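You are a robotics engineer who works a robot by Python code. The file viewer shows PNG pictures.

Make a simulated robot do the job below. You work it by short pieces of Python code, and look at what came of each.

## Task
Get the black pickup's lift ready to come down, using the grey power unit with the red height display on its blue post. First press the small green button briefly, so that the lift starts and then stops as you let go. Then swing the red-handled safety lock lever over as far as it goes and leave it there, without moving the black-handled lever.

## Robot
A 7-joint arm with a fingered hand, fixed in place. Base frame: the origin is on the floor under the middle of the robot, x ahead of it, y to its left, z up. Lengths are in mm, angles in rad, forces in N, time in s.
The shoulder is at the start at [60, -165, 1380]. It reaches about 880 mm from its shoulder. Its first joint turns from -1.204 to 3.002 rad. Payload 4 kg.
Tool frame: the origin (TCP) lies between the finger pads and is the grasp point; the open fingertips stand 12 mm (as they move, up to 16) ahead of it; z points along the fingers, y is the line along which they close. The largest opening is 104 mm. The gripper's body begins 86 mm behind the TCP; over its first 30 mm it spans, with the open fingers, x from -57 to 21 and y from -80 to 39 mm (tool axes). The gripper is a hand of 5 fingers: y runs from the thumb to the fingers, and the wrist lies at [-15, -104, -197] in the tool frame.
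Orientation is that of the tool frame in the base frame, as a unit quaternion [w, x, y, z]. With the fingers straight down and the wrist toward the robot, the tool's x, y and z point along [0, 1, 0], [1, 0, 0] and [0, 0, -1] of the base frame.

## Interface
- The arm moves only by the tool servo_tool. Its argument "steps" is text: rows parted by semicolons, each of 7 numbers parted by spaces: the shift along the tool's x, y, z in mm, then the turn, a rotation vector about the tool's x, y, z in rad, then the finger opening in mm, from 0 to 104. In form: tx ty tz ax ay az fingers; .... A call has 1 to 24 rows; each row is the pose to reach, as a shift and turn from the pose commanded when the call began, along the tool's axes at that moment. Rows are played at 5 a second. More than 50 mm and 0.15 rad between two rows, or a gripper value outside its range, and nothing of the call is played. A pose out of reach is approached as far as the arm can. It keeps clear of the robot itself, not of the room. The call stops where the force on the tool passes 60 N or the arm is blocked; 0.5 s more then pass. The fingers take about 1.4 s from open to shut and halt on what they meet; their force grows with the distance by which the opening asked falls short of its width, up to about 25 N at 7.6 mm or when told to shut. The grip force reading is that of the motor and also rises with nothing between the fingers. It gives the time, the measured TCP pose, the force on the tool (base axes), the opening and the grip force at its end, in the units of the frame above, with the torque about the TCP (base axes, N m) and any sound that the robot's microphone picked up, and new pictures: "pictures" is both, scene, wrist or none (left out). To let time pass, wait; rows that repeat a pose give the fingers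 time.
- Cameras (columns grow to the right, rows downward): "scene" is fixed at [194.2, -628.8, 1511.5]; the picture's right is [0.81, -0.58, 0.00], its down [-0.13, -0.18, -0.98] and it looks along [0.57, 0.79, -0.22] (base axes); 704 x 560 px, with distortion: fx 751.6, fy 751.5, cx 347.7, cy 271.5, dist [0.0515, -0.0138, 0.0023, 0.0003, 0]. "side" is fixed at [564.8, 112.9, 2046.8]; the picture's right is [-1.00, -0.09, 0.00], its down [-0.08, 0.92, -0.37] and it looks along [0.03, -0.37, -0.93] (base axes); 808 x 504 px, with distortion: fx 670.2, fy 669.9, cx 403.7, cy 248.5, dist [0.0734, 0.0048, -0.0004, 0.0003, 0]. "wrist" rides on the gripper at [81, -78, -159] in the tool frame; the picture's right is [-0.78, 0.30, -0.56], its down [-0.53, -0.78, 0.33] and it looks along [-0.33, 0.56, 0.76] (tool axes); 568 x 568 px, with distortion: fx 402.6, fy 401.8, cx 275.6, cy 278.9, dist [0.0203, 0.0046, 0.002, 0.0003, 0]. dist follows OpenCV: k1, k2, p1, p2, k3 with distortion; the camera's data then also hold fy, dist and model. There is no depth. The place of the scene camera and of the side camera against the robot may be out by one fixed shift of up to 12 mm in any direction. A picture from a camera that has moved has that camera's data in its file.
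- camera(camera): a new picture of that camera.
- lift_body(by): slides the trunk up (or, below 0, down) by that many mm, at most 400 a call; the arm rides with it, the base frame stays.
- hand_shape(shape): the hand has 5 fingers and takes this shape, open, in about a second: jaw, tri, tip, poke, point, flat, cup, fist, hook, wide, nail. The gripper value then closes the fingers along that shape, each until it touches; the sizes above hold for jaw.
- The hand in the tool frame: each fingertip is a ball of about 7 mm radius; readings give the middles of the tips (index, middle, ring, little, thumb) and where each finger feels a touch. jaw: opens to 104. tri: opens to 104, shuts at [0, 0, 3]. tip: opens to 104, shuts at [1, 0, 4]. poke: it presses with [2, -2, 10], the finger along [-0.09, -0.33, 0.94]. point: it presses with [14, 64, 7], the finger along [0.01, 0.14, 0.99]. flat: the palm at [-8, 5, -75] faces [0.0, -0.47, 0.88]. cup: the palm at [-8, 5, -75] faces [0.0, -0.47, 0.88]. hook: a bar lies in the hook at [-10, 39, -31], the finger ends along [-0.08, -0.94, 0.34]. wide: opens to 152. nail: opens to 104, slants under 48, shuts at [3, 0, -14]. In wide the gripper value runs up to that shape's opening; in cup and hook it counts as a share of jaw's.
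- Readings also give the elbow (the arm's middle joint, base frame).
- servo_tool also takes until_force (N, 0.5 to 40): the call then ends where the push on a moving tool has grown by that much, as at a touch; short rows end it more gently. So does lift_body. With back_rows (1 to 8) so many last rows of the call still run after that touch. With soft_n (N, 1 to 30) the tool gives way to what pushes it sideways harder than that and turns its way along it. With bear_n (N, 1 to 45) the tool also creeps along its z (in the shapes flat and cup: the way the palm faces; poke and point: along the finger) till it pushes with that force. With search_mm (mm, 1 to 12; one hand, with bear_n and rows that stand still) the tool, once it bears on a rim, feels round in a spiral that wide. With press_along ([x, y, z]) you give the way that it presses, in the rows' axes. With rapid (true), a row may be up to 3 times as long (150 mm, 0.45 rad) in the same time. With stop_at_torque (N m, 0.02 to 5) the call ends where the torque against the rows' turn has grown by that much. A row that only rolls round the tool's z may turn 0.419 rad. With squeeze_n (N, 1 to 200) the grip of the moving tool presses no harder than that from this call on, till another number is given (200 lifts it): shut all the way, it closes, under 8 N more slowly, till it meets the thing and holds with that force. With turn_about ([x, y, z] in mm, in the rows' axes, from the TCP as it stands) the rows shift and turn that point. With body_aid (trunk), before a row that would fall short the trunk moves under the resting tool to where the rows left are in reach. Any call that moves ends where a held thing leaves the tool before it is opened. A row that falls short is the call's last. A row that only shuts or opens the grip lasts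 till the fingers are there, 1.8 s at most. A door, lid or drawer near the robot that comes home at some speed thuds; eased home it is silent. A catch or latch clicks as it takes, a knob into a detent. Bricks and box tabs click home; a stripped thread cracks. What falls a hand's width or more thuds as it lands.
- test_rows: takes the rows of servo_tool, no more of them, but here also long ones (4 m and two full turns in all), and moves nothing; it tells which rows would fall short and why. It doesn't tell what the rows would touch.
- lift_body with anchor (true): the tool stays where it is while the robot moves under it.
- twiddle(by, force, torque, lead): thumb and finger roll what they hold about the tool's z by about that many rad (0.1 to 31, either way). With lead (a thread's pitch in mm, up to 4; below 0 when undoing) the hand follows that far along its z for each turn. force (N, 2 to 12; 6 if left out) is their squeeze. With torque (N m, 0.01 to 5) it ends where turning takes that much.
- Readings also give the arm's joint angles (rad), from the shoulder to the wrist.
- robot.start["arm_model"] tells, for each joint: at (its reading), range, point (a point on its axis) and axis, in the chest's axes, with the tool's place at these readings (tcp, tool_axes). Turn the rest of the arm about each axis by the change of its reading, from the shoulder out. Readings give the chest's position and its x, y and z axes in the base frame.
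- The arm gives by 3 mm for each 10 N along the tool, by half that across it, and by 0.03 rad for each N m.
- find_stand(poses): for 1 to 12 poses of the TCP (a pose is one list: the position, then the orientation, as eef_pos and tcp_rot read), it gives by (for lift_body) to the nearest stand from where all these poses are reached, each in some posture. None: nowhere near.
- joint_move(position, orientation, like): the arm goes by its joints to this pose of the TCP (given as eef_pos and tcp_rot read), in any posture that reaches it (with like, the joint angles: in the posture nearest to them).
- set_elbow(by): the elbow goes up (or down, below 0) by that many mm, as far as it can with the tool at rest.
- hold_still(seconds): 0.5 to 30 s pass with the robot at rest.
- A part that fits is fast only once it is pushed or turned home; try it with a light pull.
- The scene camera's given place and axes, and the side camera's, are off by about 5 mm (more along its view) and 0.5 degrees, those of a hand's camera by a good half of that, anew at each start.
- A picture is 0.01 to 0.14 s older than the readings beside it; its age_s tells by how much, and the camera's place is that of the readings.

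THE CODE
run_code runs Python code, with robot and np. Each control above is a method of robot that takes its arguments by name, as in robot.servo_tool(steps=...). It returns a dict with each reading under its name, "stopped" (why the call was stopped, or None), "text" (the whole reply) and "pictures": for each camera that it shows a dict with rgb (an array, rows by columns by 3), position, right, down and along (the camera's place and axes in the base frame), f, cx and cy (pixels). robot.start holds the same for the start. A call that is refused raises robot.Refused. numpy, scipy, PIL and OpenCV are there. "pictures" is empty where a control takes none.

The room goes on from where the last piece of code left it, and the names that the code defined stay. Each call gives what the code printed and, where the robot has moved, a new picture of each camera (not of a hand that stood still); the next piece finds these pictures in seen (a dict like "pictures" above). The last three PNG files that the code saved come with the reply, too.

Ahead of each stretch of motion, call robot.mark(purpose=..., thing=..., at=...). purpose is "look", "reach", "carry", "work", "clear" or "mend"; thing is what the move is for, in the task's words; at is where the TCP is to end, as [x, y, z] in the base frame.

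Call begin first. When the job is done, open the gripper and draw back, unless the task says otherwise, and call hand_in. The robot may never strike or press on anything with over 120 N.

Request:
begin()

```text
The code runs in /workdir/runs/start0.
clock: 0.0
eef_pos: [442.2, 93.2, 1521.7]
tcp_rot: [0.0, 0.707, 0.707, 0.0]
ft_force: [0.9, -0.5, -0.2]
moment: [-0.04, -0.02, 0.0]
gripper_width: 103.4
grip_force: 0.0
shape: jaw
fingertips: [[5.6, 58.0, 3.0], [-10.6, 59.0, 3.7], [-28.5, 59.0, -0.2], [-43.5, 57.0, -18.7], [0.1, -58.2, 1.6]]
joint angles: [2.477, 0.234, -1.59, 1.546, -1.321, 1.616, -1.826]
elbow: [264.4, -222.5, 1642.0]
trunk travel left (down, up): [-875.0, 35.0]
chest position: [3.5, -2.7, 1380.7]
chest axes: [[1.0, 0.0, -0.0021], [0.0, 1.0, 0.0011], [0.0021, -0.0011, 1.0]]
at 0 s; pictures: scene, wrist, side
```

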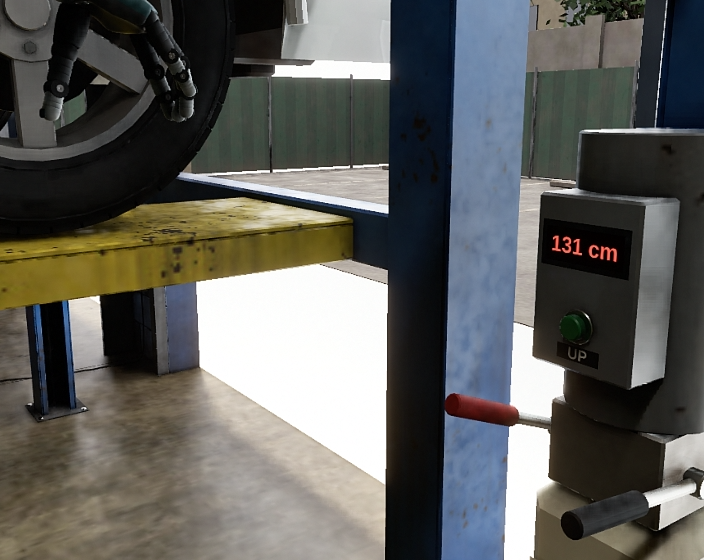

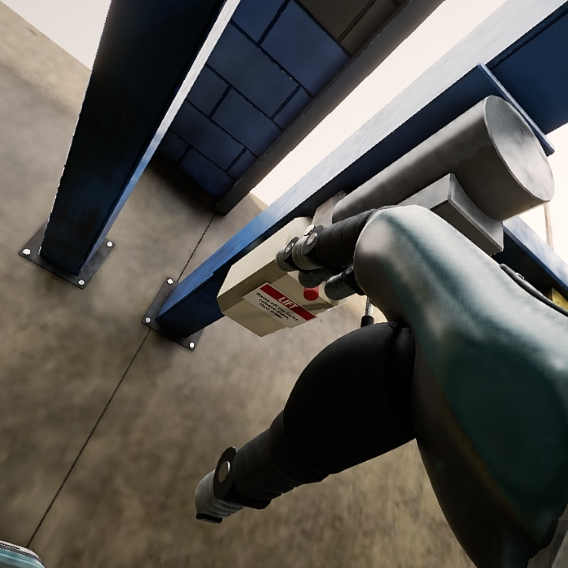

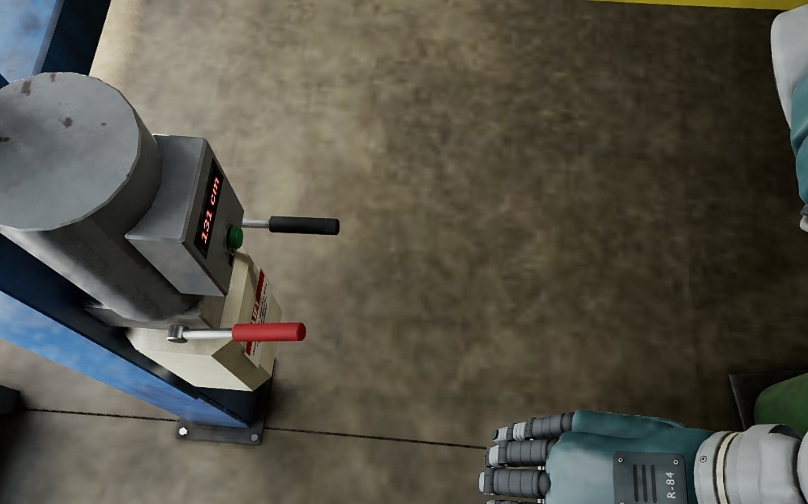

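```python
from PIL import Image
import cv2
S=robot.start
print(S.keys())
for k,v in S.items():
    if k not in('pictures',): print(k,v)
for k,p in S['pictures'].items():
    print(k,{a:b for a,b in p.items() if a!='rgb'})
P=S['pictures']
def crop(p,box,s,name):
    im=Image.fromarray(p['rgb']).crop(box); im=im.resize((im.width*s,im.height*s),Image.LANCZOS); im.save(name)
crop(P['scene'],(424,160,704,560),3,'a.png')
crop(P['side'],(100,110,380,400),4,'b.png')
crop(P['wrist'],(200,80,568,360),3,'c.png')
```

```text
dict_keys(['stopped', 'text', 'clock', 'eef_pos', 'tcp_rot', 'ft_force', 'moment', 'gripper_width', 'grip_force', 'shape', 'fingertips', 'joint angles', 'elbow', 'trunk travel left (down, up)', 'chest position', 'chest axes', 'pictures', 'arm_model'])
stopped None
text clock: 0.0
eef_pos: [442.2, 93.2, 1521.7]
tcp_rot: [0.0, 0.707, 0.707, 0.0]
ft_force: [0.9, -0.5, -0.2]
moment: [-0.04, -0.02, 0.0]
gripper_width: 103.4
grip_force: 0.0
shape: jaw
fingertips: [[5.6, 58.0, 3.0], [-10.6, 59.0, 3.7], [-28.5, 59.0, -0.2], [-43.5, 57.0, -18.7], [0.1, -58.2, 1.6]]
joint angles: [2.477, 0.234, -1.59, 1.546, -1.321, 1.616, -1.826]
elbow: [264.4, -222.5, 1642.0]
trunk travel left (down, up): [-875.0, 35.0]
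chest position: [3.5, -2.7, 1380.7]
chest axes: [[1.0, 0.0, -0.0021], [0.0, 1.0, 0.0011], [0.0021, -0.0011, 1.0]]
clock 0.0
eef_pos [442.2, 93.2, 1521.7]
tcp_rot [0.0, 0.707, 0.707, 0.0]
ft_force [0.9, -0.5, -0.2]
moment [-0.04, -0.02, 0.0]
gripper_width 103.4
grip_force 0.0
shape jaw
fingertips [[5.6, 58.0, 3.0], [-10.6, 59.0, 3.7], [-28.5, 59.0, -0.2], [-43.5, 57.0, -18.7], [0.1, -58.2, 1.6]]
joint angles [2.477, 0.234, -1.59, 1.546, -1.321, 1.616, -1.826]
elbow [264.4, -222.5, 1642.0]
trunk travel left (down, up) [-875.0, 35.0]
chest position [3.5, -2.7, 1380.7]
chest axes [[1.0, 0.0, -0.0021], [0.0, 1.0, 0.0011], [0.0021, -0.0011, 1.0]]
arm_model {'at': [2.47575, 0.23422, -1.58947, 1.54619, -1.32174, 1.61687, -1.82544], 'range': [[-1.15192, 2.96706], [-0.40143, 2.56563], [-2.56563, 2.56563], [0.03491, 2.51327], [-2.86234, 2.86234], [-2.00713, 2.00713], [-3.00197, 3.00197]], 'point': [[57.1, -93.5, 0.1], [57.1, -163.5, 0.2], [118.2, -187.1, 78.4], [264.0, -222.6, 264.2], [293.5, -128.8, 298.8], [331.0, 81.6, 340.0], [364.3, 81.6, 296.2]], 'axis': [[0.0, -1.0, 0.0011], [0.7877, -0.0007, -0.616], [0.5992, -0.2312, 0.7665], [-0.7849, 0.0188, 0.6193], [0.1723, 0.9667, 0.1891], [-0.7703, 0.2519, -0.5859], [0.6054, 0.0001, -0.7959]], 'slides': [False, False, False, False, False, False, False], 'tcp': [436.3, 96.6, 143.2], 'tool_axes': [[-0.0001, 1.0, 0.0001], [1.0, 0.0001, 0.0045], [0.0045, 0.0001, -1.0]]}
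scene {'position': array([ 194.2, -628.8, 1511.5]), 'right': array([ 0.8135, -0.5815,  0.    ]), 'down': array([-0.1256, -0.1756, -0.9764]), 'along': array([ 0.5678,  0.7943, -0.2159]), 'f': 751.6, 'cx': 347.7, 'cy': 271.5, 'fy': 751.5, 'dist': array([ 0.0515, -0.0138,  0.0023,  0.0003,  0.    ]), 'model': 'radial', 'age_s': 0.025}
wrist {'position': array([ 364.3,  173.4, 1680.3]), 'right': array([ 0.2967, -0.7766,  0.5558]), 'down': array([-0.7766, -0.5349, -0.3328]), 'along': array([ 0.5558, -0.3328, -0.7617]), 'f': 402.6, 'cx': 275.6, 'cy': 278.9, 'fy': 401.8, 'dist': array([0.0203, 0.0046, 0.002 , 0.0003, 0.    ]), 'model': 'radial', 'age_s': 0.051}
side {'position': array([ 564.8,  112.9, 2046.8]), 'right': array([-0.996, -0.089,  0.   ]), 'down': array([-0.0825,  0.9237, -0.3741]), 'along': array([ 0.0333, -0.3727, -0.9274]), 'f': 670.2, 'cx': 403.7, 'cy': 248.5, 'fy': 669.9, 'dist': array([ 0.0734,  0.0048, -0.0004,  0.0003,  0.    ]), 'model': 'radial', 'age_s': 0.029}
at 0 s; pictures: a.png, b.png, c.png
```

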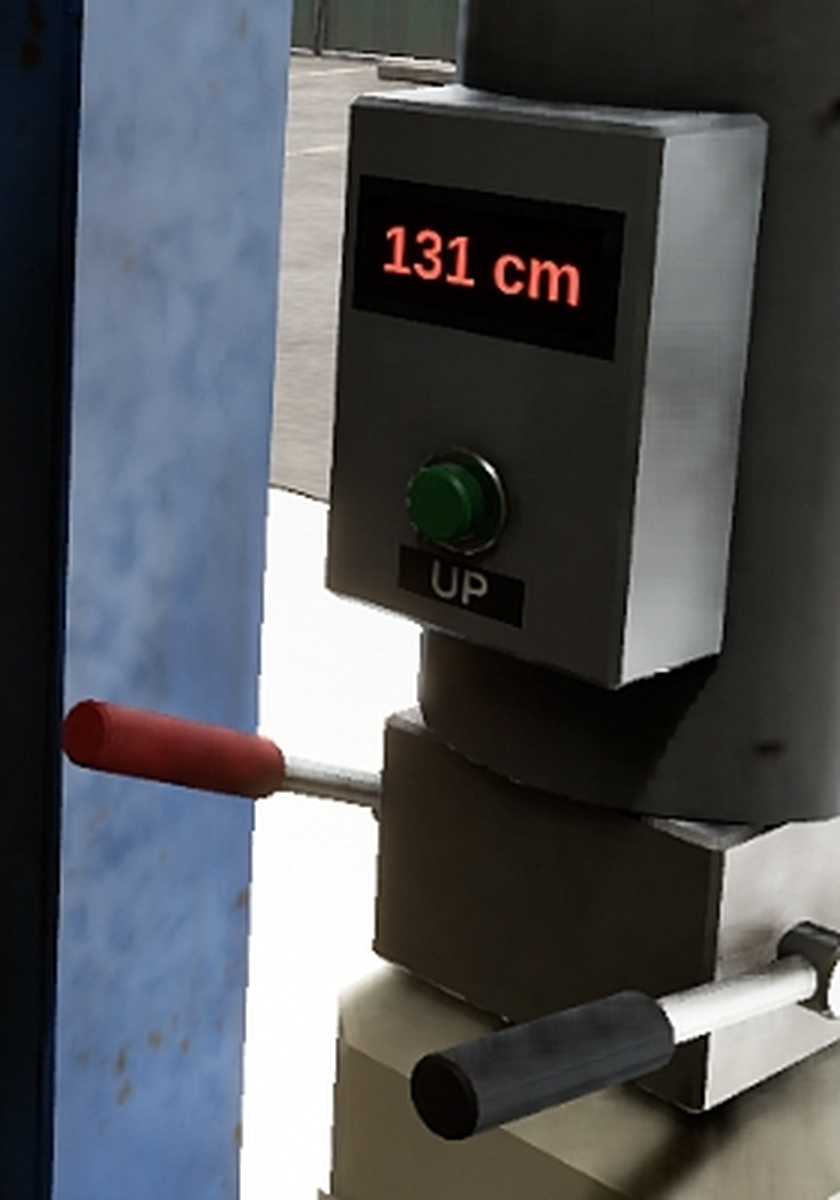

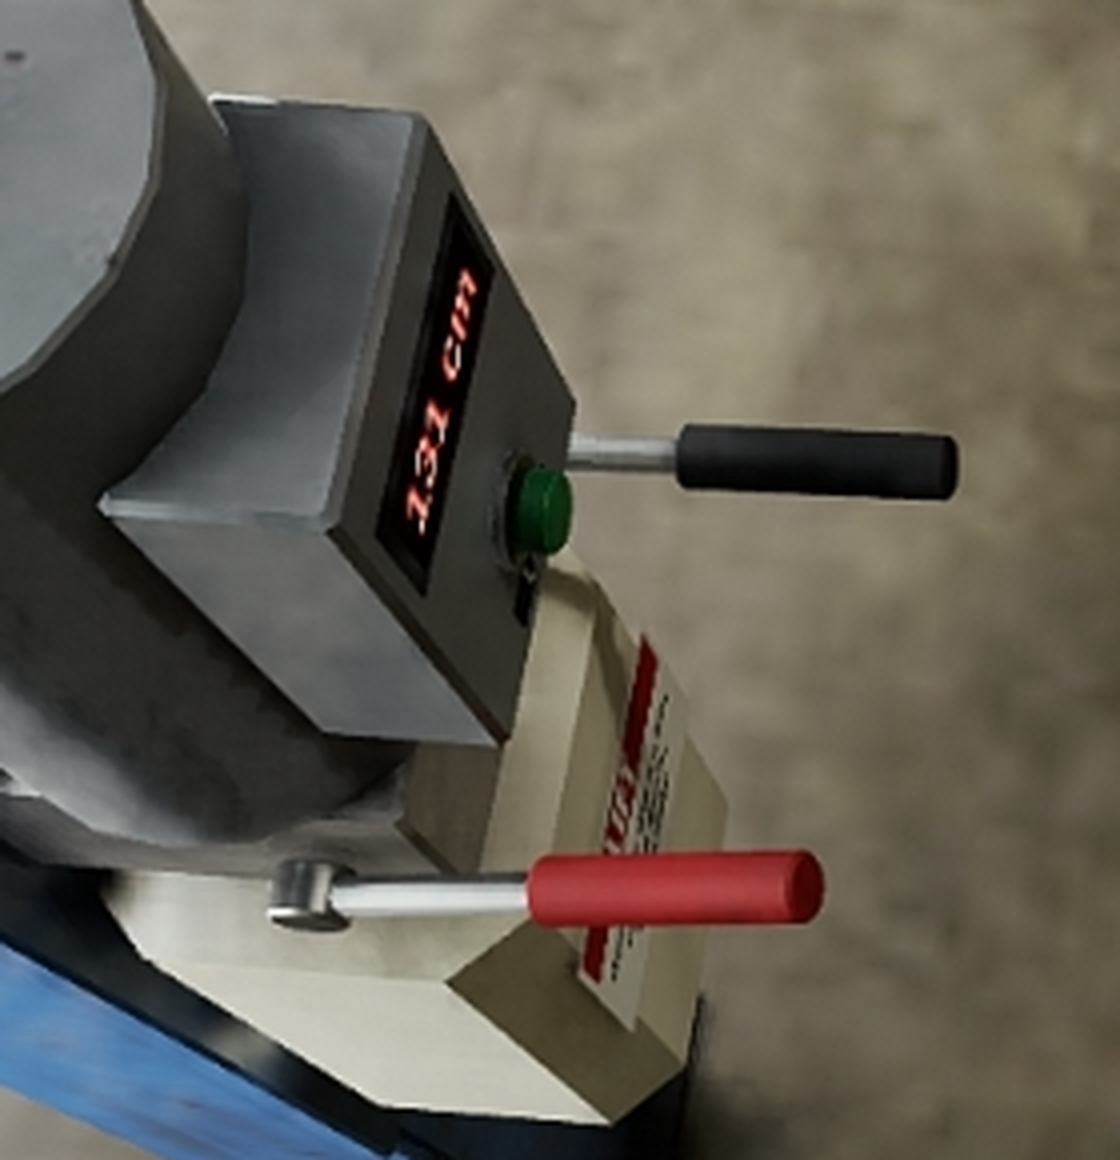

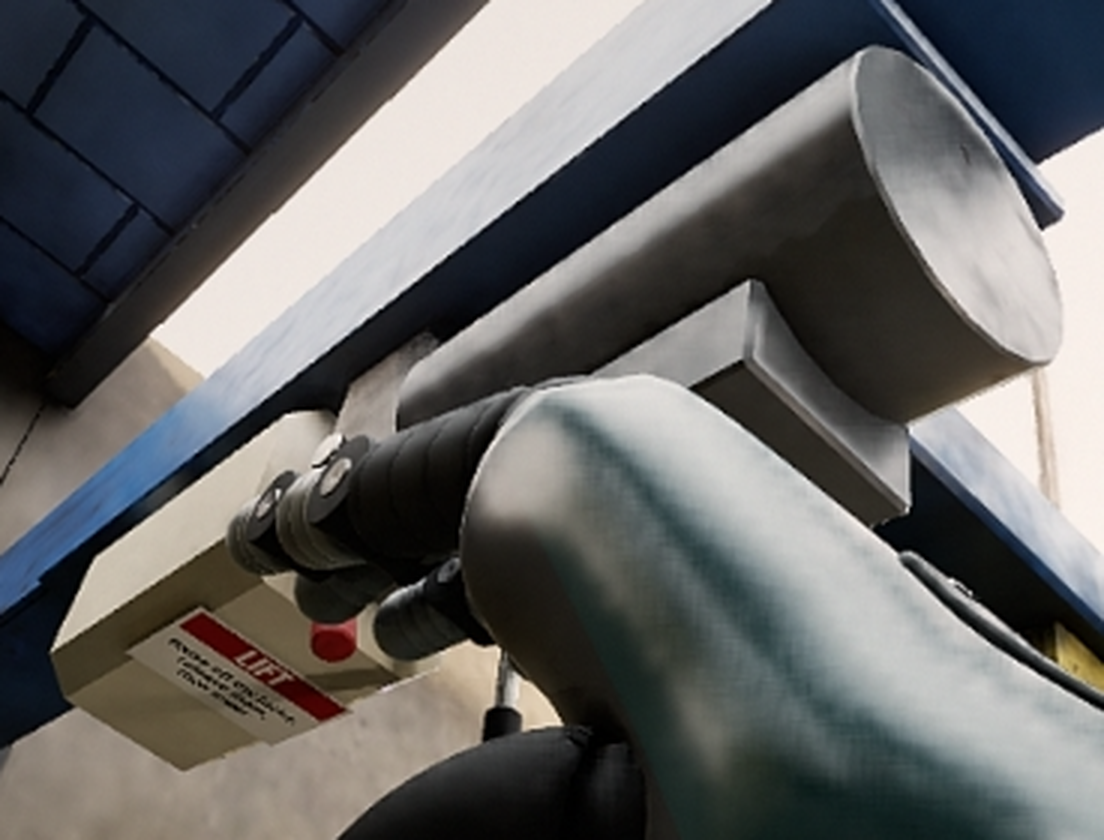

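```python
def K(p): return np.array([[p['f'],0,p['cx']],[0,p.get('fy',p['f']),p['cy']],[0,0,1.]])
def ray(p,uv):
    x=cv2.undistortPoints(np.array([[uv]],float),K(p),np.array(p['dist'],float))[0,0]
    d=x[0]*p['right']+x[1]*p['down']+p['along']; return np.array(p['position'],float),d/np.linalg.norm(d)
def proj(p,X):
    R=np.array([p['right'],p['down'],p['along']]); c=(np.atleast_2d(X)-p['position'])@R.T
    return cv2.projectPoints(c.astype(float),np.zeros(3),np.zeros(3),K(p),np.array(p['dist'],float))[0][:,0]
def tri(obs):
    A=np.zeros((3,3));b=np.zeros(3);rs=[ray(p,uv) for p,uv in obs]
    for o,d in rs:
        M=np.eye(3)-np.outer(d,d);A+=M;b+=M@o
    X=np.linalg.solve(A,b)
    return X,[round(float(np.linalg.norm(np.cross(X-o,d))),1) for o,d in rs]
sc=lambda u,v:(424+(u+.5)/3-.5,160+(v+.5)/3-.5)
sd=lambda u,v:(100+(u+.5)/4-.5,110+(v+.5)/4-.5)
wr=lambda u,v:(200+(u+.5)/3-.5,80+(v+.5)/3-.5)
pts={'btn':((438,503),(558,511)),'redtip':((85,733),(805,887)),'redbase':((275,768),(535,891)),
'blktip':((443,1095),(950,468)),'blkbase':((655,1025),(682,457)),
'boxTL':((353,105),(331,530)),'boxTR':((664,138),(428,123)),'boxBL':((329,588),(505,742)),'boxBR':((620,685),(576,403)),
'dispTL':((361,175),(377,538)),'dispTR':((626,212),(452,192)),'dispBL':((353,308),(425,596)),'dispBR':((613,360),(495,270))}
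W={}
for k,(a,b) in pts.items():
    X,e=tri([(P['scene'],sc(*a)),(P['side'],sd(*b))]);W[k]=X;print(k,X.round(1),e, proj(P['wrist'],X).round(1))
print(tri([(P['wrist'],wr(327,450)),(P['side'],sd(303,915))]))
print(tri([(P['wrist'],wr(333,643)),(P['side'],sd(805,887)),(P['scene'],sc(85,733))]))
print(tri([(P['wrist'],wr(748,365)),(P['side'],sd(331,530)),(P['scene'],sc(353,105))]))
print(tri([(P['wrist'],wr(908,510)),(P['side'],sd(428,123)),(P['scene'],sc(664,138))]))
# fingertips check
from scipy.spatial.transform import Rotation as Rot
def Rq(q): return Rot.from_quat([q[1],q[2],q[3],q[0]]).as_matrix()
R0=Rq(S['tcp_rot']); tips=np.array(S['fingertips'])@R0.T+S['eef_pos']
print(tips, proj(P['scene'],tips), proj(P['side'],tips), proj(P['wrist'],tips))
im=P['scene']['rgb'][:160,:240].copy(); im=cv2.resize(im,None,fx=4,fy=4,interpolation=cv2.INTER_CUBIC)
im=(255*(im/255.)**0.6).astype(np.uint8)
for u,v in proj(P['scene'],tips): cv2.circle(im,(int(u*4+1.5),int(v*4+1.5)),28,(255,0,0),1)
Image.fromarray(im).save('a.png')
```

```text
btn [ 786.7 -180.2 1300.6] [4.4, 4.4] [[394.3 271.1]]
redtip [ 712.9  -95.6 1209. ] [3.7, 3.7] [[307.2 297.7]]
redbase [ 809.   -96.2 1172.5] [3.0, 3.0] [[308.4 261. ]]
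blktip [ 692.4 -265.1 1162.6] [3.5, 3.5] [[359.5 363.7]]
blkbase [ 792.1 -265.6 1152.4] [2.6, 2.6] [[365.1 319. ]]
boxTL [ 804.5 -121.1 1424. ] [4.2, 4.2] [[438.5 204.8]]
boxTR [ 803.6 -237.9 1425.2] [3.7, 3.7] [[492.5 253.6]]
boxBL [ 804.1 -122.2 1251.5] [3.8, 3.8] [[348.9 254.5]]
boxBR [ 803.3 -238.4 1252.5] [3.3, 3.3] [[396.7 291.3]]
dispTL [ 801.4 -128.8 1401.1] [4.1, 4.1] [[427.5 217.5]]
dispTR [ 801.4 -229.7 1402.3] [4.4, 4.4] [[473.7 257.6]]
dispBL [ 801.2 -129.7 1355.5] [4.9, 4.9] [[401.5 232. ]]
dispBR [ 801.  -230.1 1356.6] [4.8, 4.8] [[446.1 268.9]]
(array([ 894.2831886 ,  -87.72130974, 1150.00092735]), [1.2, 1.2])
(array([ 714.63725772,  -95.60556398, 1211.69003358]), [5.1, 1.8, 6.3])
(array([ 803.97026318, -122.26927596, 1429.72095199]), [7.8, 1.5, 8.7])
(array([ 803.78589451, -237.91166202, 1430.78018879]), [7.9, 0.4, 8.3])
[[ 500.2   98.8 1518.7]
 [ 501.2   82.6 1518. ]
 [ 501.2   64.7 1521.9]
 [ 499.2   49.7 1540.4]
 [ 384.    93.3 1520.1]] [[172.48688688  97.41517461]
 [180.10552701  98.05695827]
 [187.49328903  93.76089099]
 [191.14302437  73.1772611 ]
 [ 51.48775642  94.4198426 ]] [[494.01107574 509.64514743]
 [493.2279133  485.62646589]
 [494.66281417 459.59028399]
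 [501.26927676 436.00182987]
 [658.03388477 519.39646307]] [[290.80311088 257.58678877]
 [312.24963529 272.38039896]
 [339.59536871 286.76237004]
 [381.24560838 293.34687684]
 [222.28297293 484.25005799]]
at 0 s; pictures: a.png
```

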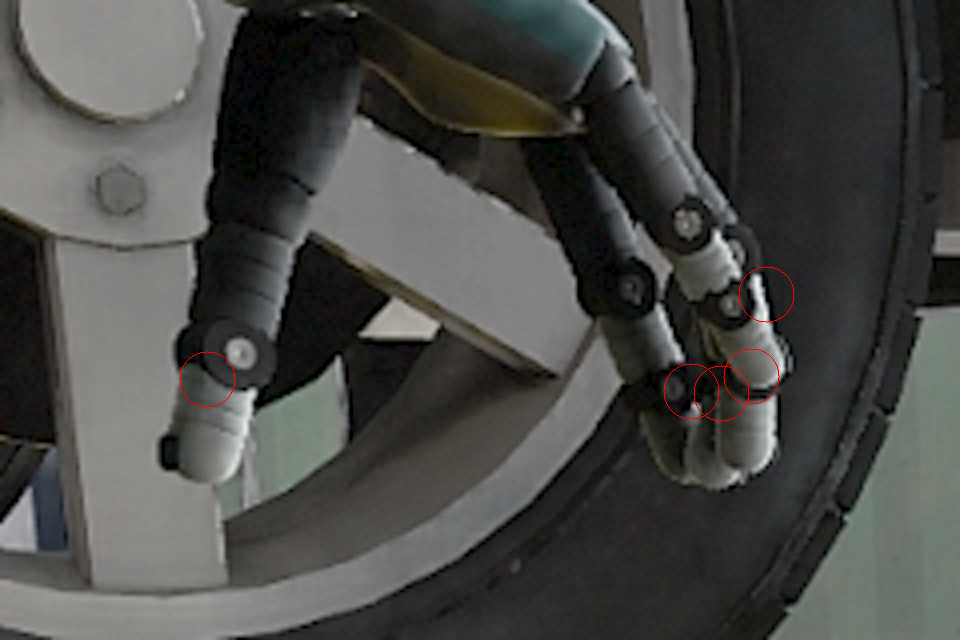

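```python
def view(p,box,s,name,pts=None,g=0.7,r=None):
    x0,y0,x1,y1=box
    im=p['rgb'][y0:y1,x0:x1].copy(); im=cv2.resize(im,None,fx=s,fy=s,interpolation=cv2.INTER_CUBIC)
    im=(255*(im/255.)**g).astype(np.uint8)
    if pts is not None:
        for u,v in pts: cv2.circle(im,(int((u-x0+.5)*s),int((v-y0+.5)*s)),r or 4,(255,0,255),1)
    Image.fromarray(im).save(name)
view(P['side'],(460,384,700,504),5,'a.png',proj(P['side'],tips),r=44)
view(P['wrist'],(170,190,420,550),3,'b.png',proj(P['wrist'],tips),r=42)
view(P['wrist'],(400,70,568,290),5,'c.png')
```

```text
at 0 s; pictures: a.png, b.png, c.png
```

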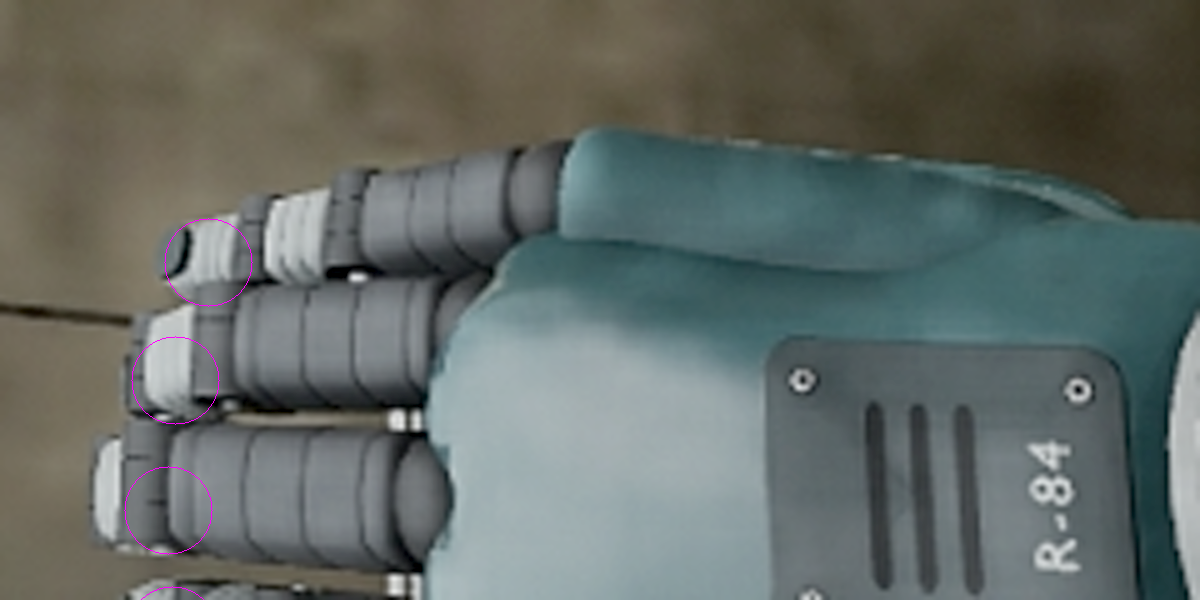

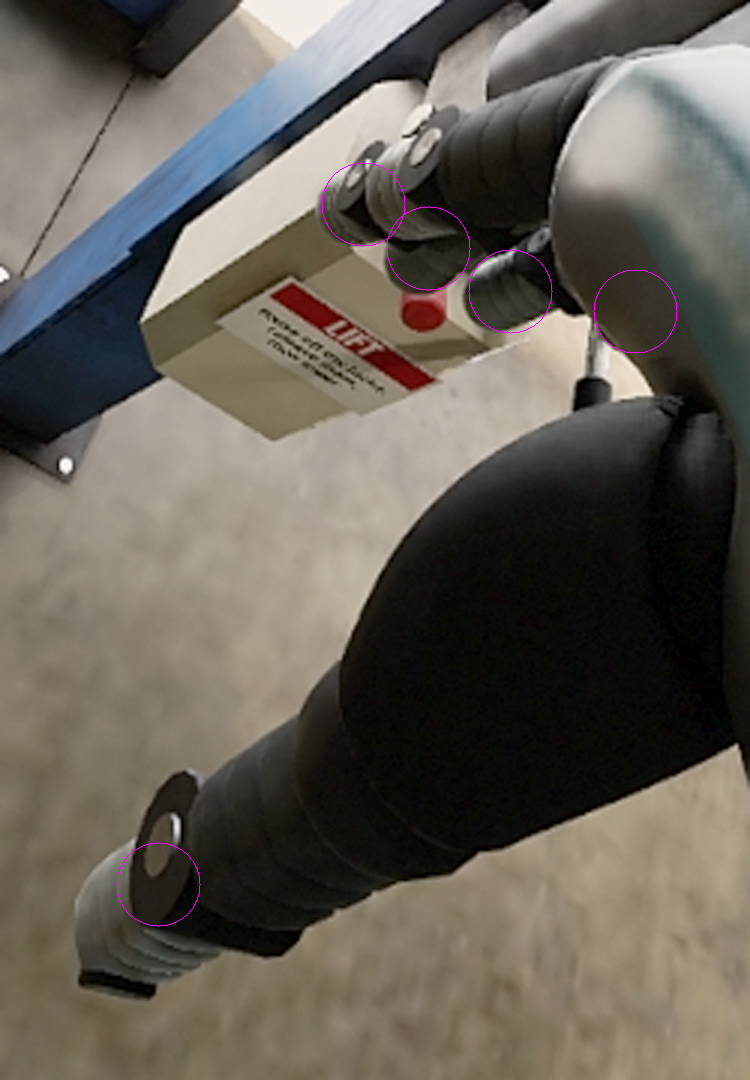

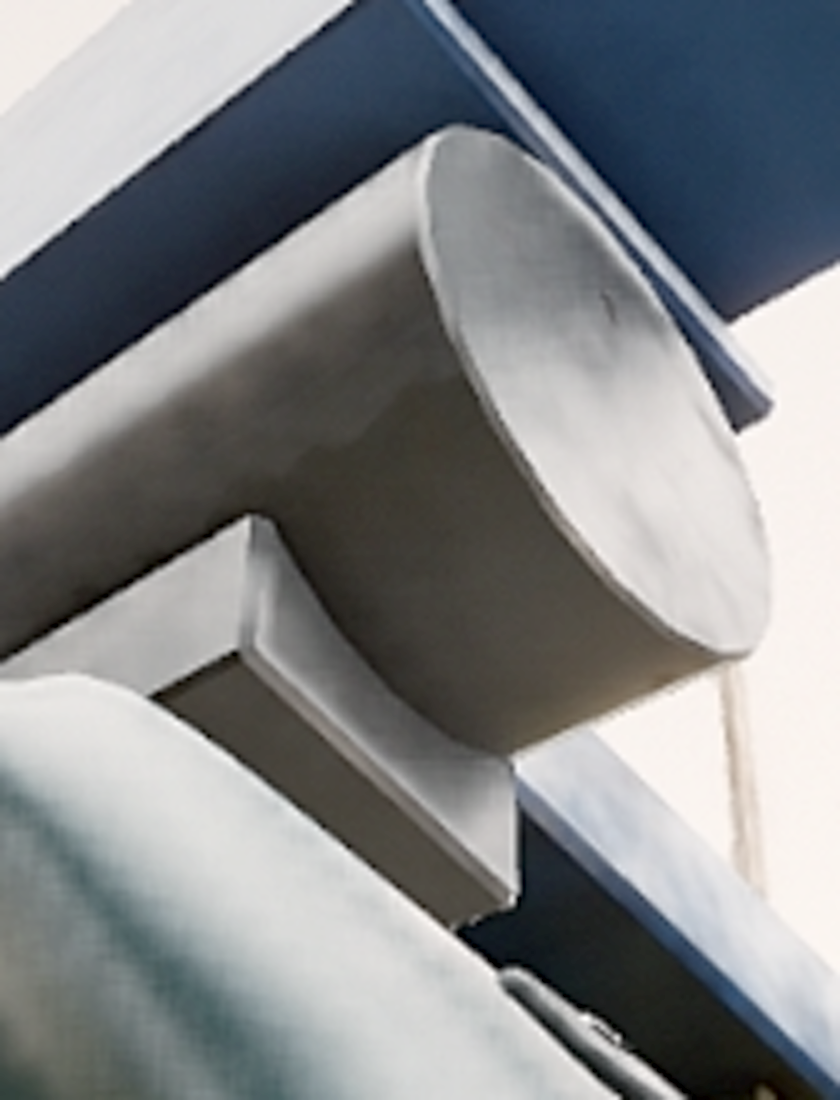

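```python
from scipy.optimize import least_squares
def adj(p,d):
    q=dict(p); R=Rot.from_rotvec(d[3:6]).as_matrix()
    q['position']=np.array(p['position'])+d[:3]
    for k in('right','down','along'): q[k]=R@p[k]
    return q
w5=lambda u,v:(400+(u+.5)/5-.5,70+(v+.5)/5-.5)
obs=[]
for k,(a,b) in pts.items():
    obs+= [(k,'scene',sc(*a),1),(k,'side',sd(*b),1)]
obs+=[('boxTL','wrist',w5(243,652),1),('boxTR','wrist',w5(508,910),1),('redtip','wrist',wr(333,643),1),
('hub','wrist',wr(327,450),1),('hub','side',sd(303,918),1),
('boxTLb','wrist',w5(250,516),1),('boxTLb','side',sd(102,512),1),
('tankBL','wrist',wr(52,655),1.5),('tankBL','side',sd(612,1122),1.5),
('labTL','wrist',wr(200,607),1.5),('labTL','side',sd(578,975),1.5),
('labBL','wrist',wr(128,652),1.5),('labBL','side',sd(634,1030),1.5)]
obs=[o for o in obs if o[0]!='tankBL']
names=sorted({o[0] for o in obs})
X0=np.array([tri([(P[c],uv) for n,c,uv,s in obs if n==k])[0] for k in names])
tipobs=[(4,(51.4,112.2)),(2,(186,110.5)),(3,(186.6,89.5))]
def cams(x):
    return {'scene':adj(P['scene'],np.r_[x[0:3]+x[18:21],x[3:6]]),'side':adj(P['side'],np.r_[x[6:9]+x[18:21],x[9:12]]),'wrist':adj(P['wrist'],x[12:18])}
def res(x):
    C=cams(x);X=dict(zip(names,x[21:].reshape(-1,3)));r=[]
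    for n,c,uv,s in obs: r+=list((proj(C[c],X[n])[0]-uv)/s)
    for i,uv in tipobs: r+=list((proj(C['scene'],tips[i])[0]-uv)/4)
    r+=list((proj(C['side'],tips[3])[0]-(499.5,433))/3)
    r+=list(x[0:3]/4)+list(x[3:6]/.006)+list(x[6:9]/4)+list(x[9:12]/.006)+list(x[12:15]/2)+list(x[15:18]/.004)+list(x[18:21]/6)
    for a,b in(('boxTL','boxBL'),('boxTR','boxBR')): r+=list((X[a]-X[b])[:2]/1)
    for a,b in(('boxTL','boxTR'),('boxBL','boxBR'),('dispTL','dispTR')): r.append((X[a]-X[b])[2]/1)
    return np.array(r)
o=least_squares(res,np.r_[np.zeros(21),X0.ravel()],x_scale='jac')
print(o.cost,o.x[:21].round(4)); C=cams(o.x); W=dict(zip(names,o.x[21:].reshape(-1,3)))
cov=np.linalg.inv(o.jac.T@o.jac); sg=np.sqrt(np.diag(cov))[21:].reshape(-1,3)
for k,s_ in zip(names,sg): print(k,W[k].round(1),s_.round(1))
def onplane(p,uv,ax,val):
    o_,d=ray(p,uv); return o_+d*(val-o_[ax])/d[ax]
print('tank corner top front-left',tri([(C['side'],sd(447,982)),(C['scene'],sc(340,1035))]))
print('block top FL',tri([(C['side'],sd(398,822)),(C['scene'],sc(386,718))]))
print('tank bottom',tri([(C['side'],sd(612,1122)),(C['wrist'],wr(52,655))]))
view(P['side'],(0,40,340,460),3,'a.png',g=0.6)
view(P['scene'],(500,380,704,560),5,'b.png',g=0.55)
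```

```text
6.761042782812003 [ 6.8480e-01 -1.6618e+00  3.1038e+00  6.7000e-03 -1.1000e-03 -3.3000e-03
 -1.0845e+00  1.6601e+00  9.3700e-02  1.9000e-03 -1.8000e-03 -2.1000e-03
  5.6840e-01  2.3000e-02 -7.9580e-01 -1.0000e-03  1.3000e-03  1.6000e-03
 -8.9910e-01 -3.9000e-03  7.1943e+00]
blkbase [ 792.8 -264.  1163.6] [3.3 2.9 3.9]
blktip [ 693.1 -262.7 1173.4] [2.8 2.8 3.6]
boxBL [ 804.6 -120.7 1263.8] [2.8 2.4 3.1]
boxBR [ 803.5 -237.4 1263.8] [2.9 2.7 3.1]
boxTL [ 804.6 -120.6 1436.5] [2.7 2.3 2.4]
boxTLb [ 861.2 -120.2 1435.9] [3.3 2.7 3.1]
boxTR [ 803.4 -237.6 1436.3] [2.8 2.7 2.4]
btn [ 787.1 -178.7 1312.3] [2.9 2.6 2.9]
dispBL [ 801.5 -128.6 1367.6] [2.8 2.4 2.7]
dispBR [ 801.2 -229.  1367.7] [2.9 2.7 2.7]
dispTL [ 801.6 -127.9 1413.3] [2.7 2.4 2.5]
dispTR [ 801.5 -229.  1413.4] [2.8 2.7 2.5]
hub [ 896.9  -87.4 1146.6] [4.5 3.3 6.6]
labBL [ 837.8 -106.4  893.9] [ 6.5  5.1 15.2]
labTL [ 838.4 -105.8 1000.3] [ 5.8  4.5 12. ]
redbase [ 809.6  -94.5 1185.2] [3.2 2.5 3.8]
redtip [ 713.8  -93.  1221.2] [2.5 2.3 3.2]
tank corner top front-left (array([ 869.4882153 ,  -86.03948082, 1054.8099594 ]), [3.2, 3.2])
block top FL (array([ 853.51314973, -109.7722045 , 1199.95447517]), [0.1, 0.1])
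tank bottom (array([870.97431194, -87.44760984, 764.83966796]), [0.4, 0.4])
at 0 s; pictures: a.png, b.png
```

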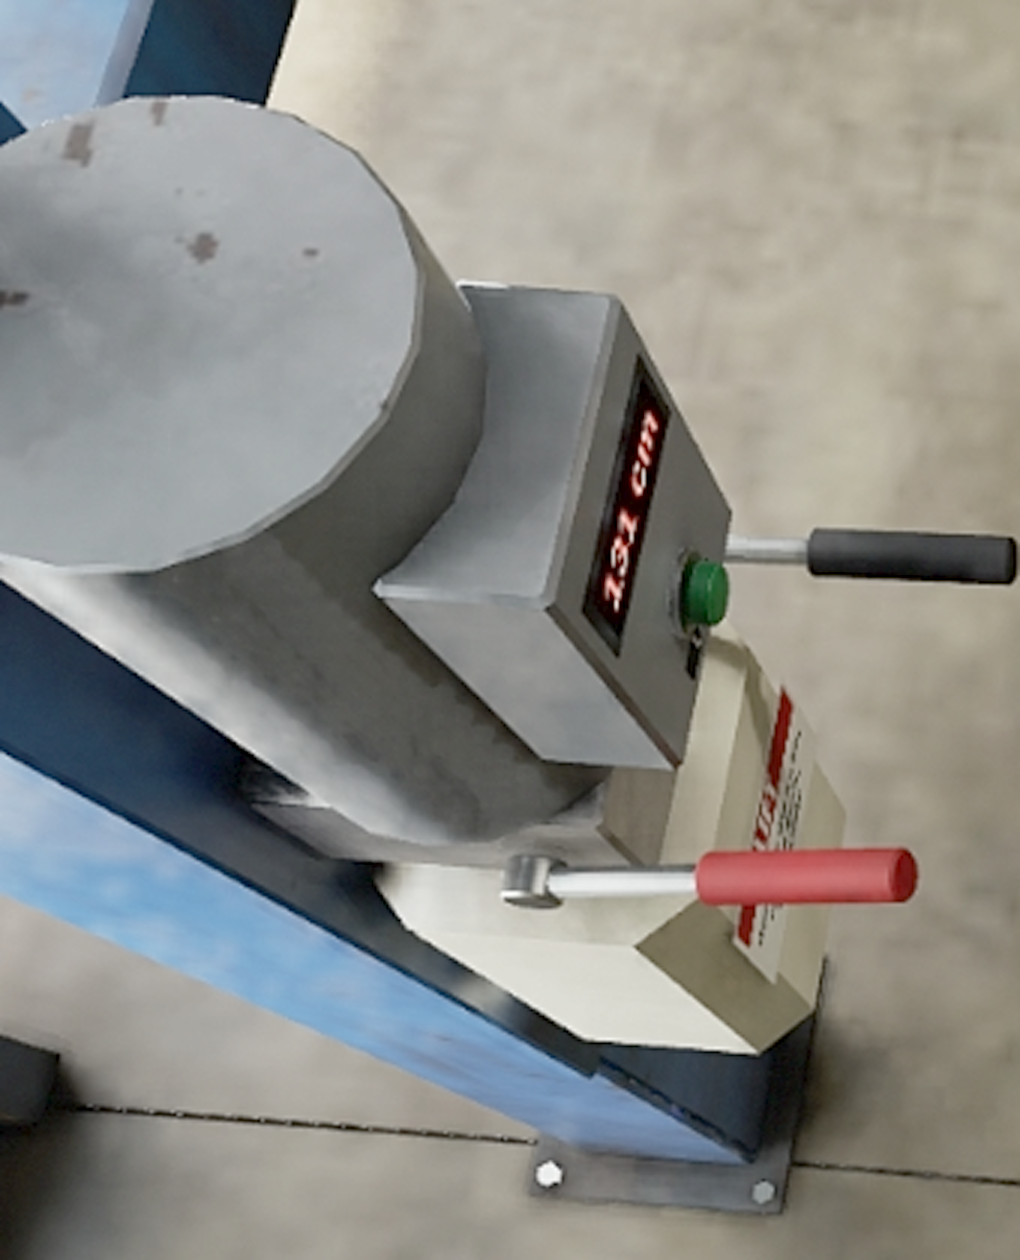

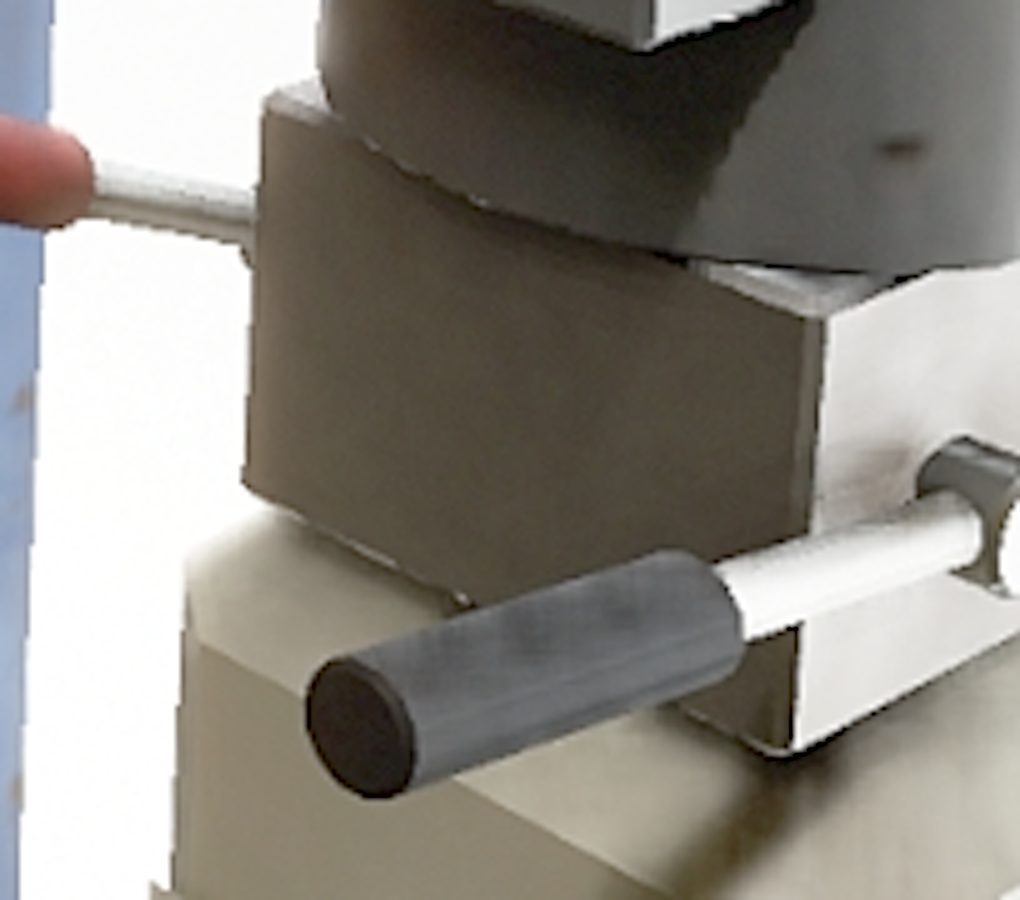

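```python
from scipy.spatial.transform import Slerp
def Rpitch(deg,yaw=0):
    t=np.radians(deg); z=np.array([np.cos(t),0,-np.sin(t)]); x=np.array([0,1.,0]); y=np.cross(z,x)
    return Rot.from_euler('z',yaw,degrees=True).as_matrix()@np.c_[x,y,z]
def qR(R):
    q=Rot.from_matrix(R).as_quat(); return [float(q[3]),*map(float,q[:3])]
def rows(p0,R0,poses):
    out=[]
    for p,R,g in poses:
        out.append(' '.join('%.2f'%v for v in R0.T@(p-p0))+' '+' '.join('%.4f'%v for v in Rot.from_matrix(R0.T@R).as_rotvec())+' %.1f'%g)
    return '; '.join(out)
def ease(n): 
    t=np.arange(1,n+1)/n; return 0.5-0.5*np.cos(np.pi*t)
def bez(ctrl,s):
    c=[np.array(a,float) for a in ctrl]
    while len(c)>1: c=[a+(b-a)*s for a,b in zip(c[:-1],c[1:])]
    return c[0]
def slerp(Ra,Rb,s): return Ra@Rot.from_rotvec(Rot.from_matrix(Ra.T@Rb).as_rotvec()*s).as_matrix()
def chk(p0,R0,poses):
    ps=[p0]+[a[0] for a in poses]; Rs=[R0]+[a[1] for a in poses]
    return max(np.linalg.norm(a-b) for a,b in zip(ps[1:],ps[:-1])),max(Rot.from_matrix(a.T@b).magnitude() for a,b in zip(Rs[1:],Rs[:-1]))
p0=np.array(S['eef_pos']); btn=W['btn'].copy(); TIP=np.array([14,64,7.])
Rb=Rpitch(24)
pre=btn+[-25,0,0]-Rb@TIP
print(pre)
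poses=[(bez([p0,pre+[-110,0,40],pre],s),slerp(R0,Rb,min(1,s*1.05)),104) for s in ease(22)]
print(chk(p0,R0,poses))
print(robot.test_rows(steps=rows(p0,R0,poses))['text'])
piv=np.array([897,-94,1152.])
def lev(a,r): a=np.radians(a); return piv+r*np.array([-np.cos(a),0,np.sin(a)])
for f in(1,0.6,0):
    ps=[(pre,Rb,104),(pre+[25,0,0],Rb,104),(lev(21,240),Rpitch(21),104)]+[(lev(a,175),Rpitch(21+(a-21)*f),104) for a in range(21,-61,-10)]
    print(f,robot.test_rows(steps=rows(p0,R0,ps))['text'])
```

```text
[ 729.66108649 -192.71477259 1256.68281079]
(np.float64(39.88254011524645), 0.08606583570511328)
would fall short: row 13, 14, 15, 16, 17, 18, 19, 20, 21, 22 (row 13: joint 5 at its end (1 is at the shoulder); short by 16.0 mm and 0.052 rad; another posture of the arm reaches the last pose; with body_aid the robot looks for a place from which the rows are in reach)
fingertips at the last pose, as now bent (base frame): [[755.0, -185.0, 1309.0], [757.0, -202.0, 1309.0], [753.0, -219.0, 1311.0], [735.0, -234.0, 1317.0], [707.0, -191.0, 1202.0]]
1 would fall short: row 1, 2, 3, 4, 5, 6, 7, 8, 9, 10, 11, 12 (row 1: joint 5 at its end (1 is at the shoulder); short by 155.0 mm and 0.367 rad; no clear posture reaches the last pose from here; with body_aid the robot looks for a place from which the rows are in reach)
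fingertips at the last pose, as now bent (base frame): [[758.0, -86.0, 1035.0], [758.0, -103.0, 1036.0], [756.0, -120.0, 1033.0], [748.0, -135.0, 1015.0], [858.0, -92.0, 974.0]]
0.6 would fall short: row 1, 2, 3, 4, 5, 6, 7, 8, 9, 10, 11, 12 (row 1: joint 5 at its end (1 is at the shoulder); short by 155.0 mm and 0.367 rad; the last pose is in reach with the trunk moved by -350.0 mm; with body_aid the robot looks for a place from which the rows are in reach)
fingertips at the last pose, as now bent (base frame): [[783.0, -86.0, 1056.0], [783.0, -103.0, 1057.0], [780.0, -120.0, 1055.0], [764.0, -135.0, 1045.0], [835.0, -92.0, 951.0]]
0 would fall short: row 1, 2, 3, 4, 5, 6, 7, 8, 9, 10, 11, 12 (row 1: joint 5 at its end (1 is at the shoulder); short by 155.0 mm and 0.367 rad; the last pose is in reach with the trunk moved by -100.0 mm; with body_aid the robot looks for a place from which the rows are in reach)
fingertips at the last pose, as now bent (base frame): [[830.0, -86.0, 1056.0], [831.0, -103.0, 1056.0], [828.0, -120.0, 1058.0], [809.0, -135.0, 1062.0], [787.0, -92.0, 947.0]]
at 0 s; pictures: scene, wrist, side
```

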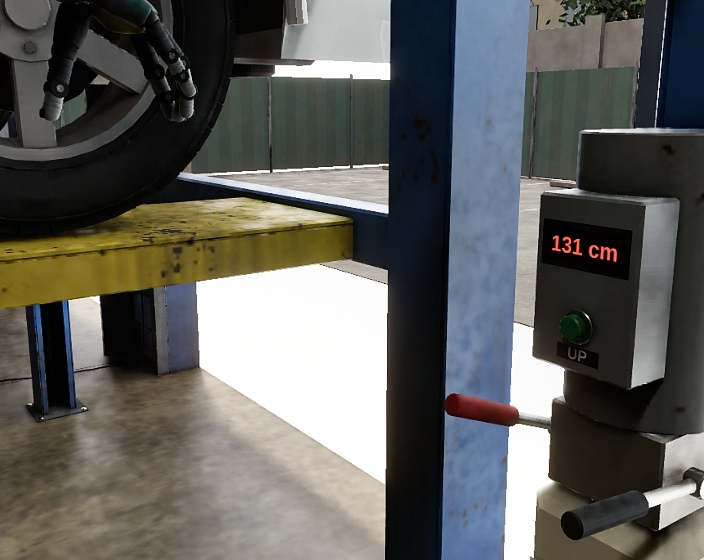

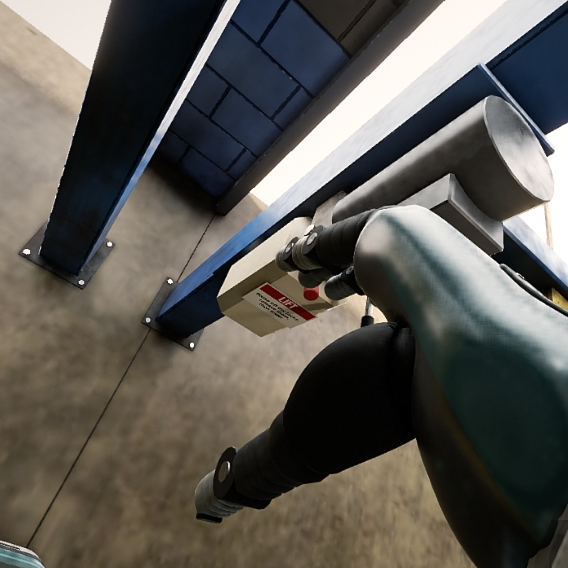

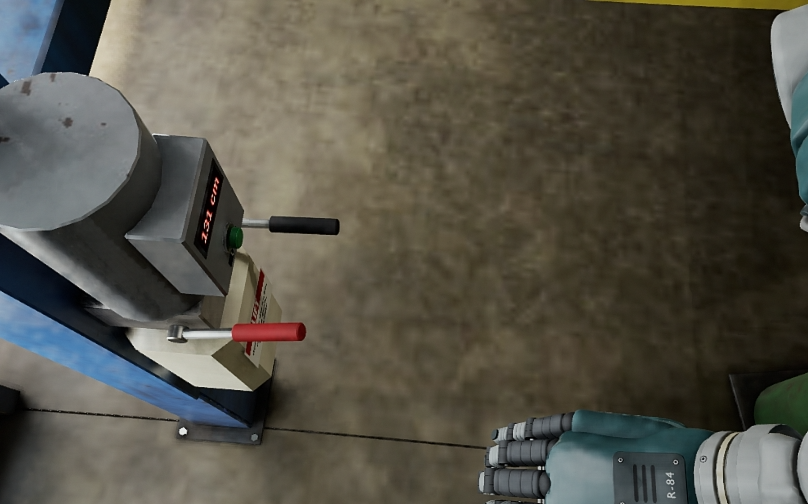

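```python
AM=S['arm_model']; qa=np.array(AM['at']); rng=np.array(AM['range']); PT=np.array(AM['point']); AX=np.array(AM['axis']); AX/=np.linalg.norm(AX,axis=1)[:,None]
chest=np.array(S['chest position']); CA=np.array(S['chest axes']).T
def fk(q,dz=0):
    R=np.eye(3);t=np.zeros(3);js=[]
    for i in range(7):
        js.append(R@PT[i]+t)
        Ri=Rot.from_rotvec(AX[i]*(q[i]-qa[i])).as_matrix(); t=R@(PT[i]-Ri@PT[i])+t; R=R@Ri
    c=chest+[0,0,dz]
    return CA@(R@AM['tcp']+t)+c, CA@R@np.array(AM['tool_axes']).T, np.array(js)@CA.T+c
def ik(p,R,q0,dz=0,fix=None,w=0.5):
    def r(q):
        a,b,js=fk(q,dz); e=np.r_[a-p,300*Rot.from_matrix(b@R.T).as_rotvec(),w*(q-q0)]
        if fix is not None: e=np.r_[e,100*(q[fix[0]]-fix[1])]
        return e
    o=least_squares(r,np.clip(q0,rng[:,0]+1e-3,rng[:,1]-1e-3),bounds=(rng[:,0],rng[:,1]))
    return o.x,np.linalg.norm(o.fun[:6])
np.set_printoptions(suppress=True,linewidth=160)
print(fk(qa))
rs=np.random.RandomState(0)
for nm,p,R in(('btn',pre+[25,0,0],Rb),('lev',lev(21,175),Rpitch(21)),('levend',lev(-20,175),Rpitch(10))):
    print(nm); sol=[]
    for i in range(60):
        q,e=ik(p,R,rs.uniform(rng[:,0],rng[:,1]),w=0.05)
        if e<1: sol.append(q)
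    for q in sorted(sol,key=lambda q:(q[5]>0,fk(q)[2][3][2]))[::2]: print(q.round(2),fk(q)[2][3].round(0))
```

```text
(array([ 440.10072,   93.74248, 1523.09003]), array([[-0.00009979,  1.00000945,  0.0024    ],
       [ 0.99999989,  0.00009505,  0.0012    ],
       [ 0.00120021,  0.00240011, -1.00000934]]), array([[  60.60021,  -96.20011, 1380.57724],
       [  60.60042, -166.20022, 1380.60024],
       [ 121.86464, -189.88624, 1458.64597],
       [ 268.05482, -225.59062, 1644.10074],
       [ 297.62748, -131.82868, 1678.74197],
       [ 335.214  ,   78.526  , 1720.09466],
       [ 368.42202,   78.57418, 1676.22473]]))
btn
[ 0.52  0.01  0.11  1.58  0.34 -0.33 -0.34] [ 248. -173. 1096.]
[ 0.54 -0.06  0.19  1.58  0.47 -0.36 -0.56] [ 251. -150. 1099.]
[ 0.52  0.16 -0.05  1.58  0.01 -0.3   0.16] [ 245. -219. 1099.]
[ 0.52  0.18 -0.07  1.58 -0.04 -0.3   0.23] [ 245. -225. 1100.]
[ 0.53  0.23 -0.12  1.58 -0.16 -0.3   0.41] [ 244. -242. 1104.]
[ 0.65 -0.35  0.54  1.58  0.73 -0.55 -1.18] [ 269.  -59. 1134.]
[ 0.68 -0.4   0.62  1.58  0.74 -0.59 -1.27] [ 274.  -44. 1145.]
[ 0.68 -0.4   0.62  1.58  0.74 -0.59 -1.27] [ 274.  -44. 1145.]
[ 0.71  0.63 -0.67  1.58 -0.72 -0.53  1.48] [ 256. -357. 1177.]
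[ 0.81  0.71 -0.85  1.58 -0.74 -0.61  1.64] [ 263. -378. 1206.]
[ 0.87  0.75 -0.96  1.58 -0.75 -0.66  1.73] [ 267. -387. 1223.]
[ 1.25  0.84 -1.52  1.58 -0.71 -0.85  2.05] [ 289. -407. 1306.]
[ 1.88 -0.4   2.53  1.58  0.28 -1.28 -2.55] [ 368.  -44. 1463.]
[ 0.72  0.64 -0.69  1.58  2.42  0.54 -1.64] [ 257. -360. 1180.]
[ 1.08  0.83 -1.28  1.58  2.41  0.77 -1.22] [ 280. -403. 1271.]
[ 1.31  0.85 -1.61  1.58  2.45  0.88 -1.05] [ 293. -407. 1318.]
lev
[ 0.41 -0.03 -0.14  1.58 -0.81 -0.2   0.79] [ 215. -155. 1077.]
[ 0.4  -0.11 -0.06  1.58 -0.5  -0.15  0.4 ] [ 212. -129. 1078.]
[ 0.42  0.04 -0.22  1.58 -0.95 -0.26  1.  ] [ 218. -177. 1079.]
[ 0.44  0.1  -0.28  1.58 -1.01 -0.31  1.13] [ 222. -196. 1082.]
[ 0.4  -0.22  0.06  1.58  0.28 -0.13 -0.5 ] [ 209.  -93. 1083.]
[ 0.47  0.19 -0.39  1.58 -1.05 -0.4   1.28] [ 229. -224. 1090.]
[ 0.42 -0.33  0.18  1.58  0.78 -0.19 -1.12] [ 210.  -60. 1093.]
[ 0.44 -0.4   0.27  1.58  0.94 -0.25 -1.36] [ 211.  -38. 1103.]
[ 0.65  0.45 -0.77  1.58 -1.02 -0.68  1.6 ] [ 260. -302. 1140.]
[ 0.84  0.58 -1.09  1.58 -0.94 -0.87  1.78] [ 287. -337. 1192.]
[ 1.03  0.63 -1.37  1.58 -0.86 -1.    1.92] [ 308. -351. 1236.]
[ 1.16  0.64 -1.56  1.58 -0.79 -1.09  2.01] [ 321. -354. 1268.]
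[ 1.37  0.62 -1.87  1.58 -0.68 -1.21  2.15] [ 342. -347. 1319.]
[ 0.44  0.11 -0.28  1.58  2.13  0.31 -2.  ] [ 222. -196. 1082.]
[ 0.44 -0.4   0.27  1.58 -2.2   0.25  1.78] [ 211.  -38. 1103.]
[ 0.68  0.48 -0.83  1.58  2.13  0.72 -1.5 ] [ 265. -310. 1150.]
[ 0.78  0.55 -0.99  1.58  2.17  0.81 -1.41] [ 279. -328. 1175.]
[ 1.28  0.64 -1.74  1.58  2.41  1.16 -1.05] [ 333. -352. 1296.]
levend
[ 0.46  0.18 -0.54  1.09 -2.24 -0.71  2.55] [ 225. -218. 1087.]
[ 0.46 -0.4   0.54  1.09  2.23 -0.72 -2.76] [ 217.  -43. 1104.]
[ 0.46 -0.4   0.54  1.09  2.23 -0.72 -2.76] [ 217.  -43. 1104.]
[ 0.46 -0.4   0.54  1.09  2.23 -0.72 -2.76] [ 217.  -43. 1104.]
[ 0.81  0.42 -1.37  1.09 -1.44 -1.13  2.41] [ 294. -287. 1164.]
[ 0.94  0.43 -1.62  1.09 -1.25 -1.25  2.44] [ 315. -290. 1191.]
[ 0.96  0.43 -1.68  1.09 -1.21 -1.28  2.45] [ 320. -289. 1198.]
[ 1.35  0.2  -2.57  1.09 -0.5  -1.63  2.75] [ 384. -223. 1291.]
[ 0.39 -0.01 -0.18  1.09  0.33  0.59 -0.3 ] [ 208. -160. 1073.]
[ 0.4  -0.26  0.26  1.09 -0.5   0.61  0.18] [ 206.  -83. 1084.]
[ 0.41 -0.31  0.35  1.09 -0.65  0.64  0.26] [ 209.  -69. 1090.]
[ 0.46 -0.4   0.54  1.09 -0.91  0.72  0.38] [ 217.  -43. 1104.]
[ 0.67  0.37 -1.07  1.09  1.47  0.98 -0.74] [ 268. -274. 1132.]
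[ 0.97  0.43 -1.69  1.09  1.94  1.28 -0.69] [ 321. -289. 1199.]
at 0 s; pictures: none, as the robot has not moved
```

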